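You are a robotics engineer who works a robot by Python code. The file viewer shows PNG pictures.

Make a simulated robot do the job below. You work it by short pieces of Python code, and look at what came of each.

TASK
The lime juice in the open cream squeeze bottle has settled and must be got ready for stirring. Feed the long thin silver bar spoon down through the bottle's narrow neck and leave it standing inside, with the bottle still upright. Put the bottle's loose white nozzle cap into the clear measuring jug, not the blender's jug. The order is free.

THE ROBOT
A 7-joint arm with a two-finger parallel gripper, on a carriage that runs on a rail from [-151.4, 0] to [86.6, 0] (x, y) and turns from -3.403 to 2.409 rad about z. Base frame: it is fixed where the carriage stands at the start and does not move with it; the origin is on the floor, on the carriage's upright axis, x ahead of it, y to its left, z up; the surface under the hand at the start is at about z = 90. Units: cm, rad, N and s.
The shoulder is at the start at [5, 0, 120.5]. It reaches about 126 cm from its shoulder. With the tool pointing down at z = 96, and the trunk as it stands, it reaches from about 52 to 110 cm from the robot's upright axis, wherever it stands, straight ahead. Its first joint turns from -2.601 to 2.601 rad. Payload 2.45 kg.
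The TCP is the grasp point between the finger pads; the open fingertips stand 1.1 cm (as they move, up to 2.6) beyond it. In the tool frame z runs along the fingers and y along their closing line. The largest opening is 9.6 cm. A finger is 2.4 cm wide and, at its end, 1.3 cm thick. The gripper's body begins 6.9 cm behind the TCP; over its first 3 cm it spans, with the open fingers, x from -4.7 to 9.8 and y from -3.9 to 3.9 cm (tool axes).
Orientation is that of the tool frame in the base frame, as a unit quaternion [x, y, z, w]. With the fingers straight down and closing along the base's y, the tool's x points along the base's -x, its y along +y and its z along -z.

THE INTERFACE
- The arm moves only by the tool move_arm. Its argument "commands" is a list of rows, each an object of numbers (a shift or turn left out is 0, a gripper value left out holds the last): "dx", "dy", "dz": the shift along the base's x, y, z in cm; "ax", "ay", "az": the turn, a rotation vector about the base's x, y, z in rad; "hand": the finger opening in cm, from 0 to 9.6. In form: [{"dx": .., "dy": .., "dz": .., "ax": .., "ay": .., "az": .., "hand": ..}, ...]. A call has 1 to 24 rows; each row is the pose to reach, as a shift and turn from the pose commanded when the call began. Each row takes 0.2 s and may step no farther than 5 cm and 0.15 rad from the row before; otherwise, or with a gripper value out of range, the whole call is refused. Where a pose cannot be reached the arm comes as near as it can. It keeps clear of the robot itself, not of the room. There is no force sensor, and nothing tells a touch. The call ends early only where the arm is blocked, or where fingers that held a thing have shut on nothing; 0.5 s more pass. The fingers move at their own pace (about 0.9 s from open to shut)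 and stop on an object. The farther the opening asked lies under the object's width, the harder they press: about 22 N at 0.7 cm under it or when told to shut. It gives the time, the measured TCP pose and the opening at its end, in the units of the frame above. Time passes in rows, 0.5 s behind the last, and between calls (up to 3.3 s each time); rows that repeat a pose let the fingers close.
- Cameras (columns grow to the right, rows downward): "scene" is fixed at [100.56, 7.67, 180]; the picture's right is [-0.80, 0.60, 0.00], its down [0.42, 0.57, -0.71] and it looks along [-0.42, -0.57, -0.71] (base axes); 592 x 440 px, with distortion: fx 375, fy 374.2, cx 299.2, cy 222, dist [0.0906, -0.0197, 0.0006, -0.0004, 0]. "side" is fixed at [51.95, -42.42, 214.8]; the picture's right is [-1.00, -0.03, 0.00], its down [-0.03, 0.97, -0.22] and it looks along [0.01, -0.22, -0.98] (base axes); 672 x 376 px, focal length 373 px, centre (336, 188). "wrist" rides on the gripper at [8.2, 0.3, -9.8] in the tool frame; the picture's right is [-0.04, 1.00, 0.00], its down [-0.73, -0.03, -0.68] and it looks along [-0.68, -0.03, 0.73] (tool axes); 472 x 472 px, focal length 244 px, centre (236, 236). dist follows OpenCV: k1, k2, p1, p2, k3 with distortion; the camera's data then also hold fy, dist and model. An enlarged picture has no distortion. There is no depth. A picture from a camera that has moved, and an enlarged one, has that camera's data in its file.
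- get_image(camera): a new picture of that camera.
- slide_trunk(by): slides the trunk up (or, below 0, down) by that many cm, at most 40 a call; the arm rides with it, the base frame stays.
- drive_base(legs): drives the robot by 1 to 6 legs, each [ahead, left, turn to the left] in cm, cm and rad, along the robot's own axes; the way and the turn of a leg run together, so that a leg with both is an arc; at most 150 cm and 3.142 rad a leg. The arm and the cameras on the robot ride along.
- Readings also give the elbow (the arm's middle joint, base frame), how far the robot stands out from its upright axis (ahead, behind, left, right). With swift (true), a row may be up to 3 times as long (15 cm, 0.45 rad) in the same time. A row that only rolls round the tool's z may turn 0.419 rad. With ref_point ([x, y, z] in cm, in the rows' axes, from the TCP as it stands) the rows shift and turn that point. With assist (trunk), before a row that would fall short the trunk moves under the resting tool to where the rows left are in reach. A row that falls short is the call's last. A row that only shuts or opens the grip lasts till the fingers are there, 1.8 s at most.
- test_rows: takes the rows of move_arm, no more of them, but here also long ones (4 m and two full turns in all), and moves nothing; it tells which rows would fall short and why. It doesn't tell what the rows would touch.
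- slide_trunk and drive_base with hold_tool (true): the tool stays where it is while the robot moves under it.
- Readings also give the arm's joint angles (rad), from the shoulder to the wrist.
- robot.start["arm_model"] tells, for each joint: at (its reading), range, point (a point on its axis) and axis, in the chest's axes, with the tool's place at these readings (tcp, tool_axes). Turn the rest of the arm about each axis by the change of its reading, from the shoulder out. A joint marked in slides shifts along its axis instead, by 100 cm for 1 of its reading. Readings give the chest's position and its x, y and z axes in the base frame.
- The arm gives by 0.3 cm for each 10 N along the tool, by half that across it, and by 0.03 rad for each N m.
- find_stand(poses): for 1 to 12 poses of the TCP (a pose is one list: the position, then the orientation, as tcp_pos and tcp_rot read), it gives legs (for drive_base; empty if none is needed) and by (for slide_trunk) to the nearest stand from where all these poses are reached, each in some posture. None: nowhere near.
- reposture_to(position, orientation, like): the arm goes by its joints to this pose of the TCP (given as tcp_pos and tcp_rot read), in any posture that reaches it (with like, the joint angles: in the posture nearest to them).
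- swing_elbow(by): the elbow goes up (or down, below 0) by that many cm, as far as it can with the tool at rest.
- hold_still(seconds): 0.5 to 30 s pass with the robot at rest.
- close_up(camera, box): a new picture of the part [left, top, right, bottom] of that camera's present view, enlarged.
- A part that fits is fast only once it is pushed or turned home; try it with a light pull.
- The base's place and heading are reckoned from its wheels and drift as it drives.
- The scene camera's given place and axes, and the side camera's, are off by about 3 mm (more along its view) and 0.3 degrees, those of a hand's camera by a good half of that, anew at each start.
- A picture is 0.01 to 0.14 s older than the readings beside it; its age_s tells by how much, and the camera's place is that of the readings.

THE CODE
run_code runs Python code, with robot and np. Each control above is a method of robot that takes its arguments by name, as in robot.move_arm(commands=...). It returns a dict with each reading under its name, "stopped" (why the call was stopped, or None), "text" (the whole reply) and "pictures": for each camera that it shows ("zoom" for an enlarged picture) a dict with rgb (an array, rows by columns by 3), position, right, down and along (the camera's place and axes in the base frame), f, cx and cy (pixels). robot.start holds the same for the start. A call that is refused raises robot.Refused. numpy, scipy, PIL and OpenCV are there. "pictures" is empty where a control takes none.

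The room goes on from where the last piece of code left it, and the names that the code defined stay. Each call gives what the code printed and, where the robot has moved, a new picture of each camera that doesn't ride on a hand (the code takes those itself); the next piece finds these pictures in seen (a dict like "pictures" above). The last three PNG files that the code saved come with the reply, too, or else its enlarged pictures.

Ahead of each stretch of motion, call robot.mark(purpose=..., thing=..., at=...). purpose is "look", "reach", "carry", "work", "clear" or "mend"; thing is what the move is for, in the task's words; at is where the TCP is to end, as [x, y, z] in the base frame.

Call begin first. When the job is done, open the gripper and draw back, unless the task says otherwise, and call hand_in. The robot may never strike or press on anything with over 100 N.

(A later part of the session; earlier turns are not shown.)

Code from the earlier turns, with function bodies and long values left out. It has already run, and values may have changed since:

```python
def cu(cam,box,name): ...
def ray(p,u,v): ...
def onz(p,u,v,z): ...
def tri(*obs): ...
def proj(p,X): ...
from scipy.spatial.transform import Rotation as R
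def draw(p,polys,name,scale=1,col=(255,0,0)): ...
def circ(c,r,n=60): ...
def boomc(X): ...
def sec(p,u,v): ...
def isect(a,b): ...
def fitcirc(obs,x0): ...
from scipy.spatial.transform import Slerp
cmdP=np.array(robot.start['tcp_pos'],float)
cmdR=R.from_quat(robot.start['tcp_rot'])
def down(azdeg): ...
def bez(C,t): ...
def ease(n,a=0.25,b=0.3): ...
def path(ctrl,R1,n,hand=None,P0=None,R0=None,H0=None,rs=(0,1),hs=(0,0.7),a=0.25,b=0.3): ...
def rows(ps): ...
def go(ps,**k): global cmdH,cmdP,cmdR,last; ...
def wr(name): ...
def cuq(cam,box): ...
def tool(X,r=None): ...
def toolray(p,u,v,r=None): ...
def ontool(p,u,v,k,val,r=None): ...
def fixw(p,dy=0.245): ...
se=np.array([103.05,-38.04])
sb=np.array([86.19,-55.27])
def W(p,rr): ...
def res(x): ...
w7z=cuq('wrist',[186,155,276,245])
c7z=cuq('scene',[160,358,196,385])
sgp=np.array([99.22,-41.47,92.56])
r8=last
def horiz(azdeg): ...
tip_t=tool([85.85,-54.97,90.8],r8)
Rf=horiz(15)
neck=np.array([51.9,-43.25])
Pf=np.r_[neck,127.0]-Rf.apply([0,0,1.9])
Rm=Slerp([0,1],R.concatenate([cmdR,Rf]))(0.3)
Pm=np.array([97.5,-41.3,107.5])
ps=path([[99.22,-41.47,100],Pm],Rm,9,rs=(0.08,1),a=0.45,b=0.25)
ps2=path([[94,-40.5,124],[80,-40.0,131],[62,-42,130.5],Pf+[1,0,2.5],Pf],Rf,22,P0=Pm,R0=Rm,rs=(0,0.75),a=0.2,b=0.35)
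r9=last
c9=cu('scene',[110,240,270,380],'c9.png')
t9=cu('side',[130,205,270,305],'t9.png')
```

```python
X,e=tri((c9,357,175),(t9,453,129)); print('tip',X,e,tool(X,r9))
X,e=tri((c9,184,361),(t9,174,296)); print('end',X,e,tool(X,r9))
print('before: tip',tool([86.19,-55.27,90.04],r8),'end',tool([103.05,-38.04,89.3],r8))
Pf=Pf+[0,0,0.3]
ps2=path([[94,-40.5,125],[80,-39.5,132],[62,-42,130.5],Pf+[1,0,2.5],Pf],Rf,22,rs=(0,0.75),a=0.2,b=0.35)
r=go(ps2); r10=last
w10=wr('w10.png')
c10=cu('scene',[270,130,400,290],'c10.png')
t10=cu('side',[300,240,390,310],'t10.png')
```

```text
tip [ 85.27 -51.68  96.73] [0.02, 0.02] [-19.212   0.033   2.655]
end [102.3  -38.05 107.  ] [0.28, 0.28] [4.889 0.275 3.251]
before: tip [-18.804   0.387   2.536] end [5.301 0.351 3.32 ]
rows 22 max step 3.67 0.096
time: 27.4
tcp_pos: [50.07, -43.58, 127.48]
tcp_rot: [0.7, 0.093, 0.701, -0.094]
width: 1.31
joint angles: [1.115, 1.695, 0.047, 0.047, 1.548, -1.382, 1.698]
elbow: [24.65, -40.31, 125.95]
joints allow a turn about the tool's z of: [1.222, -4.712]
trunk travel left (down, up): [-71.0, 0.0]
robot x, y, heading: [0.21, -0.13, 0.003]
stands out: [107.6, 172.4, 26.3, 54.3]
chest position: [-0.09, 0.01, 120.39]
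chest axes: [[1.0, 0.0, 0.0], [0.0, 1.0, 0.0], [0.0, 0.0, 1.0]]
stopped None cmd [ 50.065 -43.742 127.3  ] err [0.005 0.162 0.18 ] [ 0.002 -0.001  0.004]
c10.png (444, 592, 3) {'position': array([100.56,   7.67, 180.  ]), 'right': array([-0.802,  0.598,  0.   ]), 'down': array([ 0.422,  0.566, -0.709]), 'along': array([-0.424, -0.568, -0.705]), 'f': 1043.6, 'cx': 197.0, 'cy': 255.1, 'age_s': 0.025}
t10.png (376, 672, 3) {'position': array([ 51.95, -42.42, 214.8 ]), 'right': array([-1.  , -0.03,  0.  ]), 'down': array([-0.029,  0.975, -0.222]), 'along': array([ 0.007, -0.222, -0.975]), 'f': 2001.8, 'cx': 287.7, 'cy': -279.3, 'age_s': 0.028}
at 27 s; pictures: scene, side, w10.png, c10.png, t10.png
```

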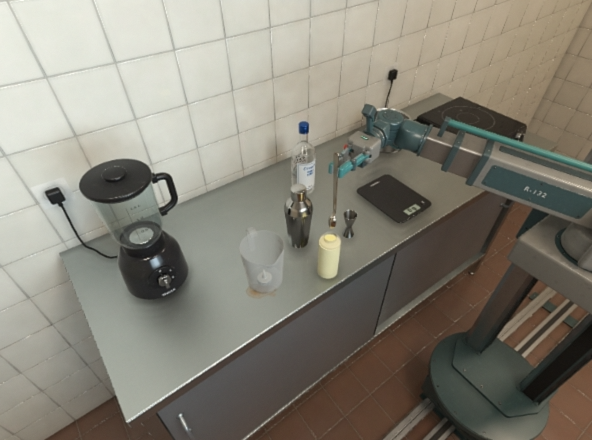

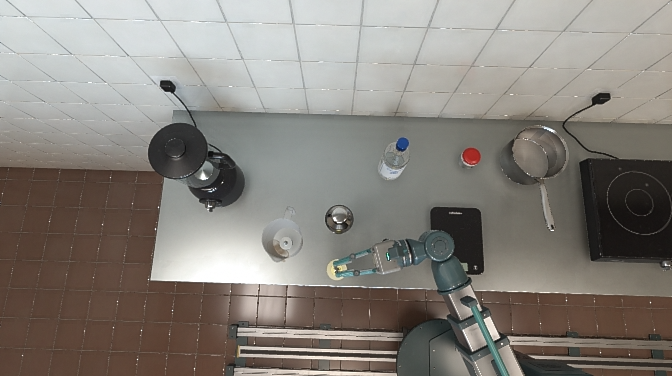

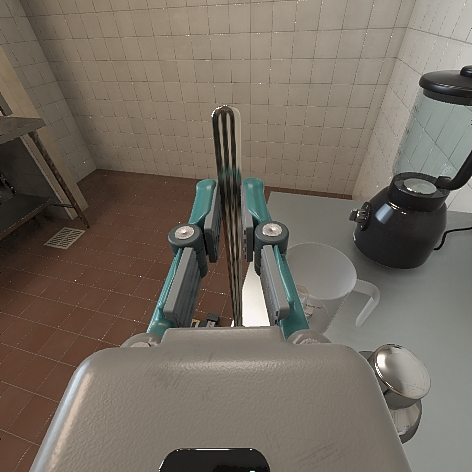

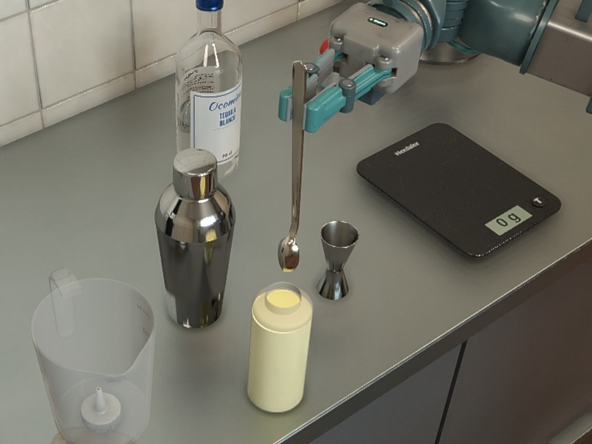

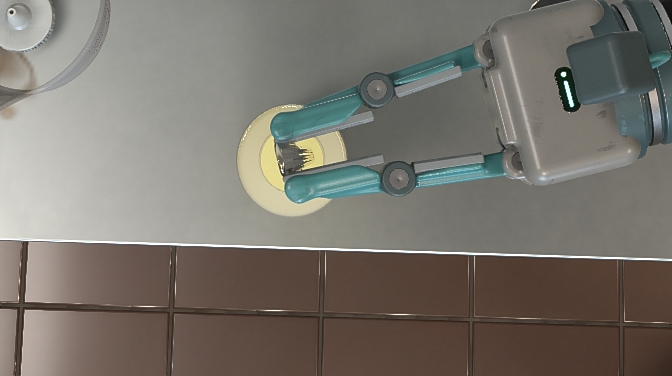

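```python
t10z=cuq('side',[322,258,352,282]); c10z=cuq('scene',[305,205,360,250])
nk=[51.796,-43.357]
draw(t10z,[circ([*nk,104.79],1.765),[*nk,104.79]],'o1.png',2)
draw(c10z,[circ([*nk,104.79],1.765),np.array([[*nk,104.79],[*nk,120]]),[*nk,108],[*nk,110]],'o2.png',2)
print(t10z['f'],c10z['f'])
```

```text
5838.5 3691.8
at 27 s; pictures: o1.png, o2.png
```

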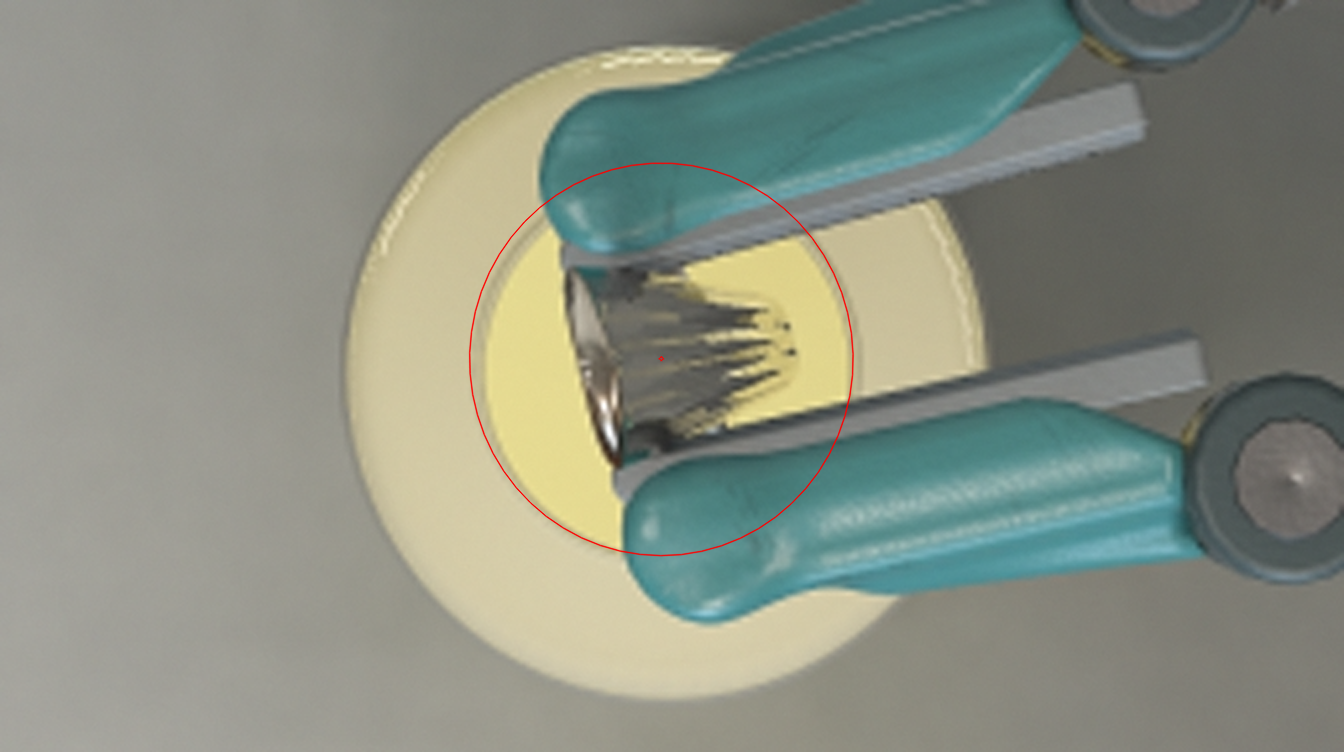

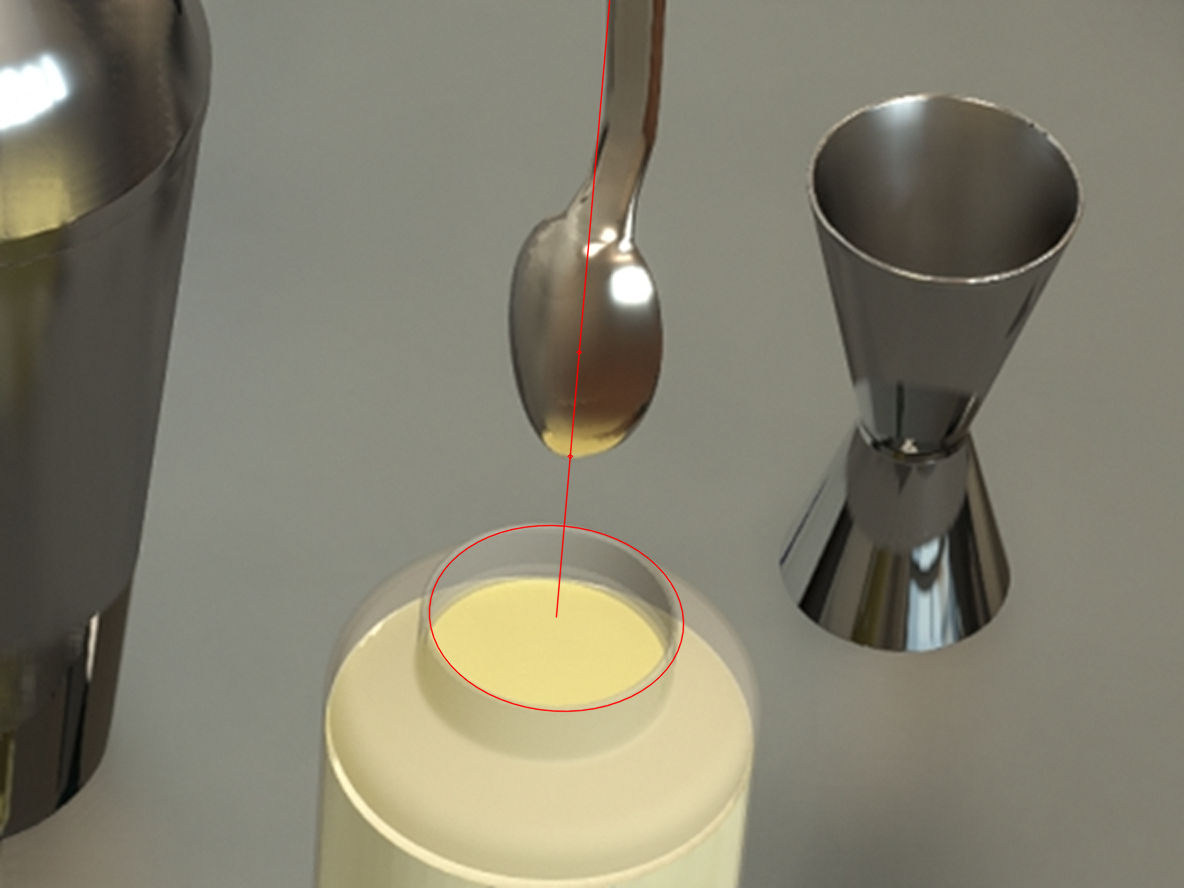

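```python
Pi=np.array([Pf[0]+0.32,Pf[1]-0.05,109.25])
robot.mark(purpose='carry',thing='bar spoon',at=Pi.round(2).tolist())
P0=cmdP.copy(); ps=[]
for s in ease(20,0.45,0.35):
    z=P0[2]+(Pi[2]-P0[2])*s; k=min(1,np.sqrt((P0[2]-z)/1.2))
    ps.append((np.r_[P0[:2]+(Pi[:2]-P0[:2])*k,z],cmdR,None))
r=go(ps); r11=last
w11=wr('w11.png')
c11=cu('scene',[285,190,395,290],'c11.png')
t11=cu('side',[312,250,372,290],'t11.png')
```

```text
rows 20 max step 1.5 0
time: 31.6
tcp_pos: [50.33, -43.84, 109.41]
tcp_rot: [0.701, 0.093, 0.701, -0.093]
width: 1.31
joint angles: [1.112, 1.372, 0.051, 0.051, 1.611, -1.381, 1.368]
elbow: [25.0, -40.71, 111.15]
joints allow a turn about the tool's z of: [1.571, -4.363]
trunk travel left (down, up): [-71.0, 0.0]
robot x, y, heading: [0.21, -0.13, 0.003]
stands out: [107.6, 172.4, 26.3, 54.6]
chest position: [-0.09, 0.01, 120.39]
chest axes: [[1.0, 0.0, 0.0], [0.0, 1.0, 0.0], [0.0, 0.0, 1.0]]
stopped None cmd [ 50.385 -43.792 109.25 ] err [-0.055 -0.048  0.16 ] [-0.    -0.     0.002]
c11.png (444, 592, 3) {'position': array([100.56,   7.67, 180.  ]), 'right': array([-0.802,  0.598,  0.   ]), 'down': array([ 0.422,  0.566, -0.709]), 'along': array([-0.424, -0.568, -0.705]), 'f': 1665.1, 'cx': 116.0, 'cy': 142.3, 'age_s': 0.026}
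t11.png (376, 672, 3) {'position': array([ 51.95, -42.42, 214.8 ]), 'right': array([-1.  , -0.03,  0.  ]), 'down': array([-0.029,  0.975, -0.222]), 'along': array([ 0.007, -0.222, -0.975]), 'f': 3503.1, 'cx': 279.6, 'cy': -582.8, 'age_s': 0.03}
at 32 s; pictures: scene, side, w11.png, c11.png, t11.png
```

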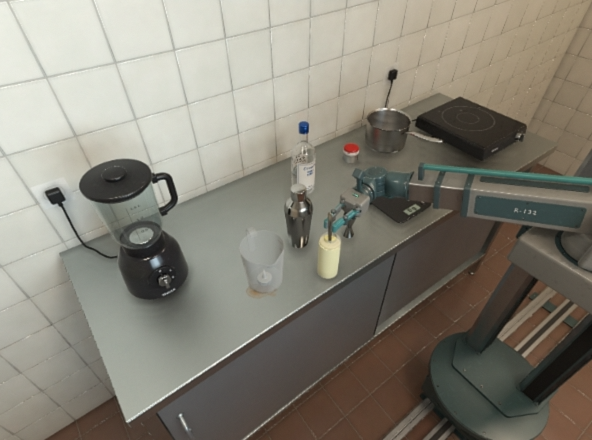

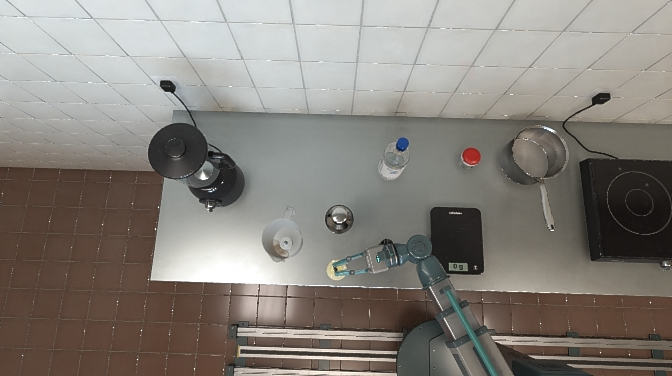

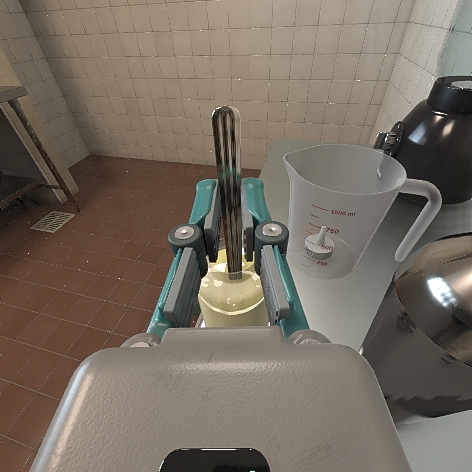

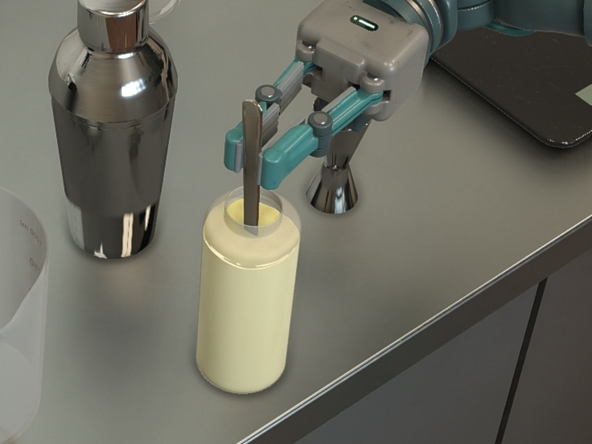

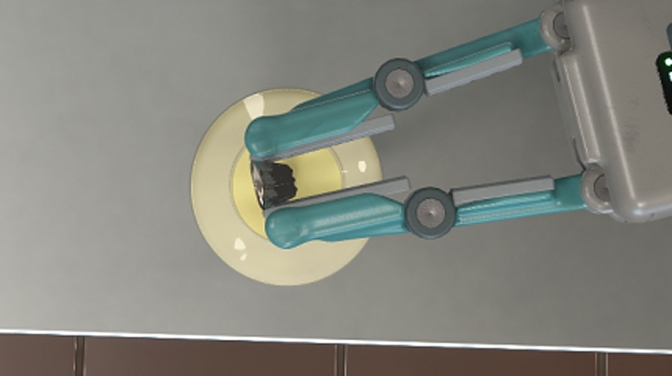

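```python
back=-Rf.apply([0,0,1.]); Pe=Pi+10*back+[0,0,12]
robot.mark(purpose='clear',thing='bar spoon',at=Pe.round(2).tolist())
ps=[(Pi,Rf,2.2),(Pi,Rf,6.2)]+path([Pi+7*back,Pi+10*back+[0,0,2],Pe],Rf,11,a=0.4,b=0.35)
t=robot.test_rows(commands=rows(ps)); print(t['text'])
if 'every row' in t['text']:
    r=go(ps)
    w12=wr('w12.png')
    c12=cu('scene',[225,170,365,310],'c12.png')
    t12=cu('side',[250,190,370,290],'t12.png')
```

```text
rows 13 max step 2.68 0.0
every row is in reach
rows 13 max step 2.68 0.0
time: 35.5
tcp_pos: [40.68, -46.4, 121.3]
tcp_rot: [0.702, 0.093, 0.7, -0.094]
width: 6.19
joint angles: [1.293, 1.587, 0.04, 0.04, 1.571, -1.559, 1.587]
elbow: [17.22, -42.73, 121.28]
joints allow a turn about the tool's z of: [1.396, -4.538]
trunk travel left (down, up): [-71.0, 0.0]
robot x, y, heading: [0.21, -0.13, 0.003]
stands out: [107.6, 172.4, 26.3, 56.6]
chest position: [-0.09, 0.01, 120.39]
chest axes: [[1.0, 0.0, 0.0], [0.0, 1.0, 0.0], [0.0, 0.0, 1.0]]
stopped None cmd [ 40.725 -46.38  121.25 ] err [-0.045 -0.02   0.05 ] [0.001 0.003 0.003]
c12.png (444, 592, 3) {'position': array([100.56,   7.67, 180.  ]), 'right': array([-0.802,  0.598,  0.   ]), 'down': array([ 0.422,  0.566, -0.709]), 'along': array([-0.424, -0.568, -0.705]), 'f': 1191.0, 'cx': 309.1, 'cy': 165.2, 'age_s': 0.029}
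t12.png (376, 672, 3) {'position': array([ 51.95, -42.42, 214.8 ]), 'right': array([-1.  , -0.03,  0.  ]), 'down': array([-0.029,  0.975, -0.222]), 'along': array([ 0.007, -0.222, -0.975]), 'f': 1401.2, 'cx': 433.8, 'cy': -7.5, 'age_s': 0.033}
at 35 s; pictures: scene, side, w12.png, c12.png, t12.png
```

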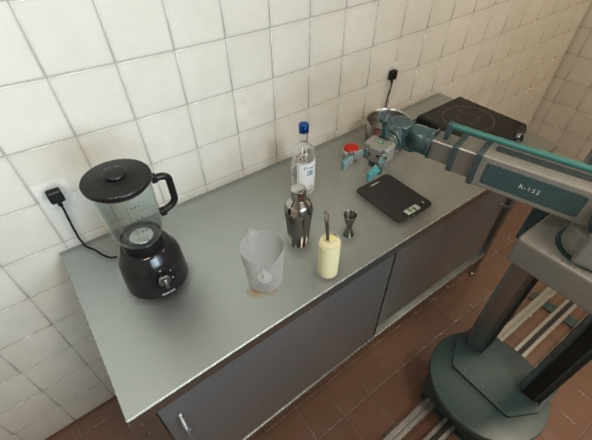

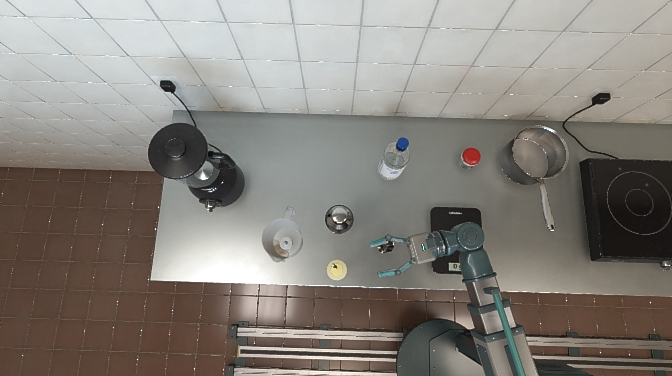

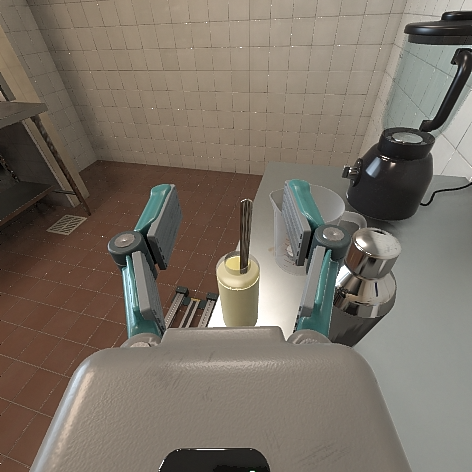

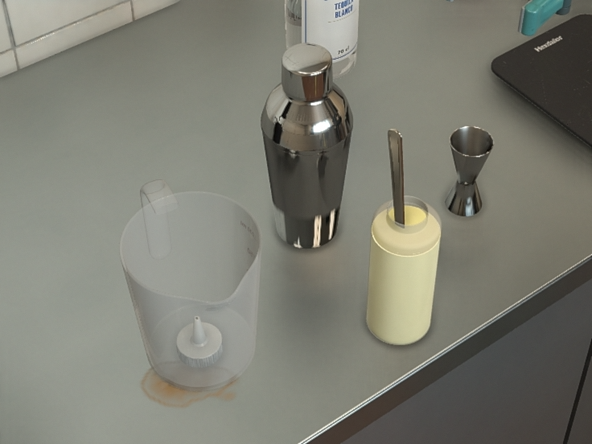

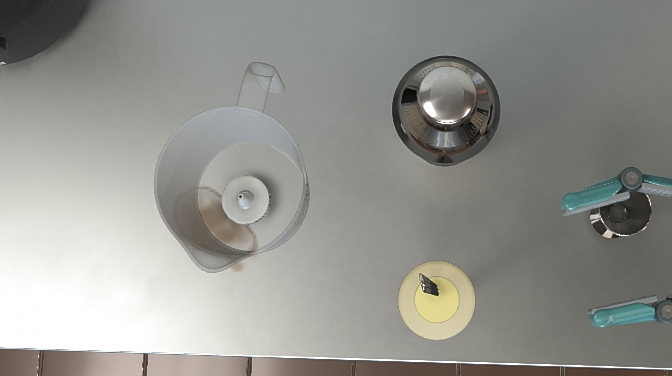

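```python
X,e=tri((c12,393.5,129),(t12,421,281)); print('handle top',X,e,'above counter',round(X[2]-89.35,2),'spoon length',round(np.linalg.norm(se-sb),2))
```

```text
handle top [ 52.99 -44.53 114.18] [0.11, 0.11] above counter 24.83 spoon length 24.11
at 35 s; pictures: none, as the robot has not moved
```

Request:
hand_in()

```text
Handed in.
```

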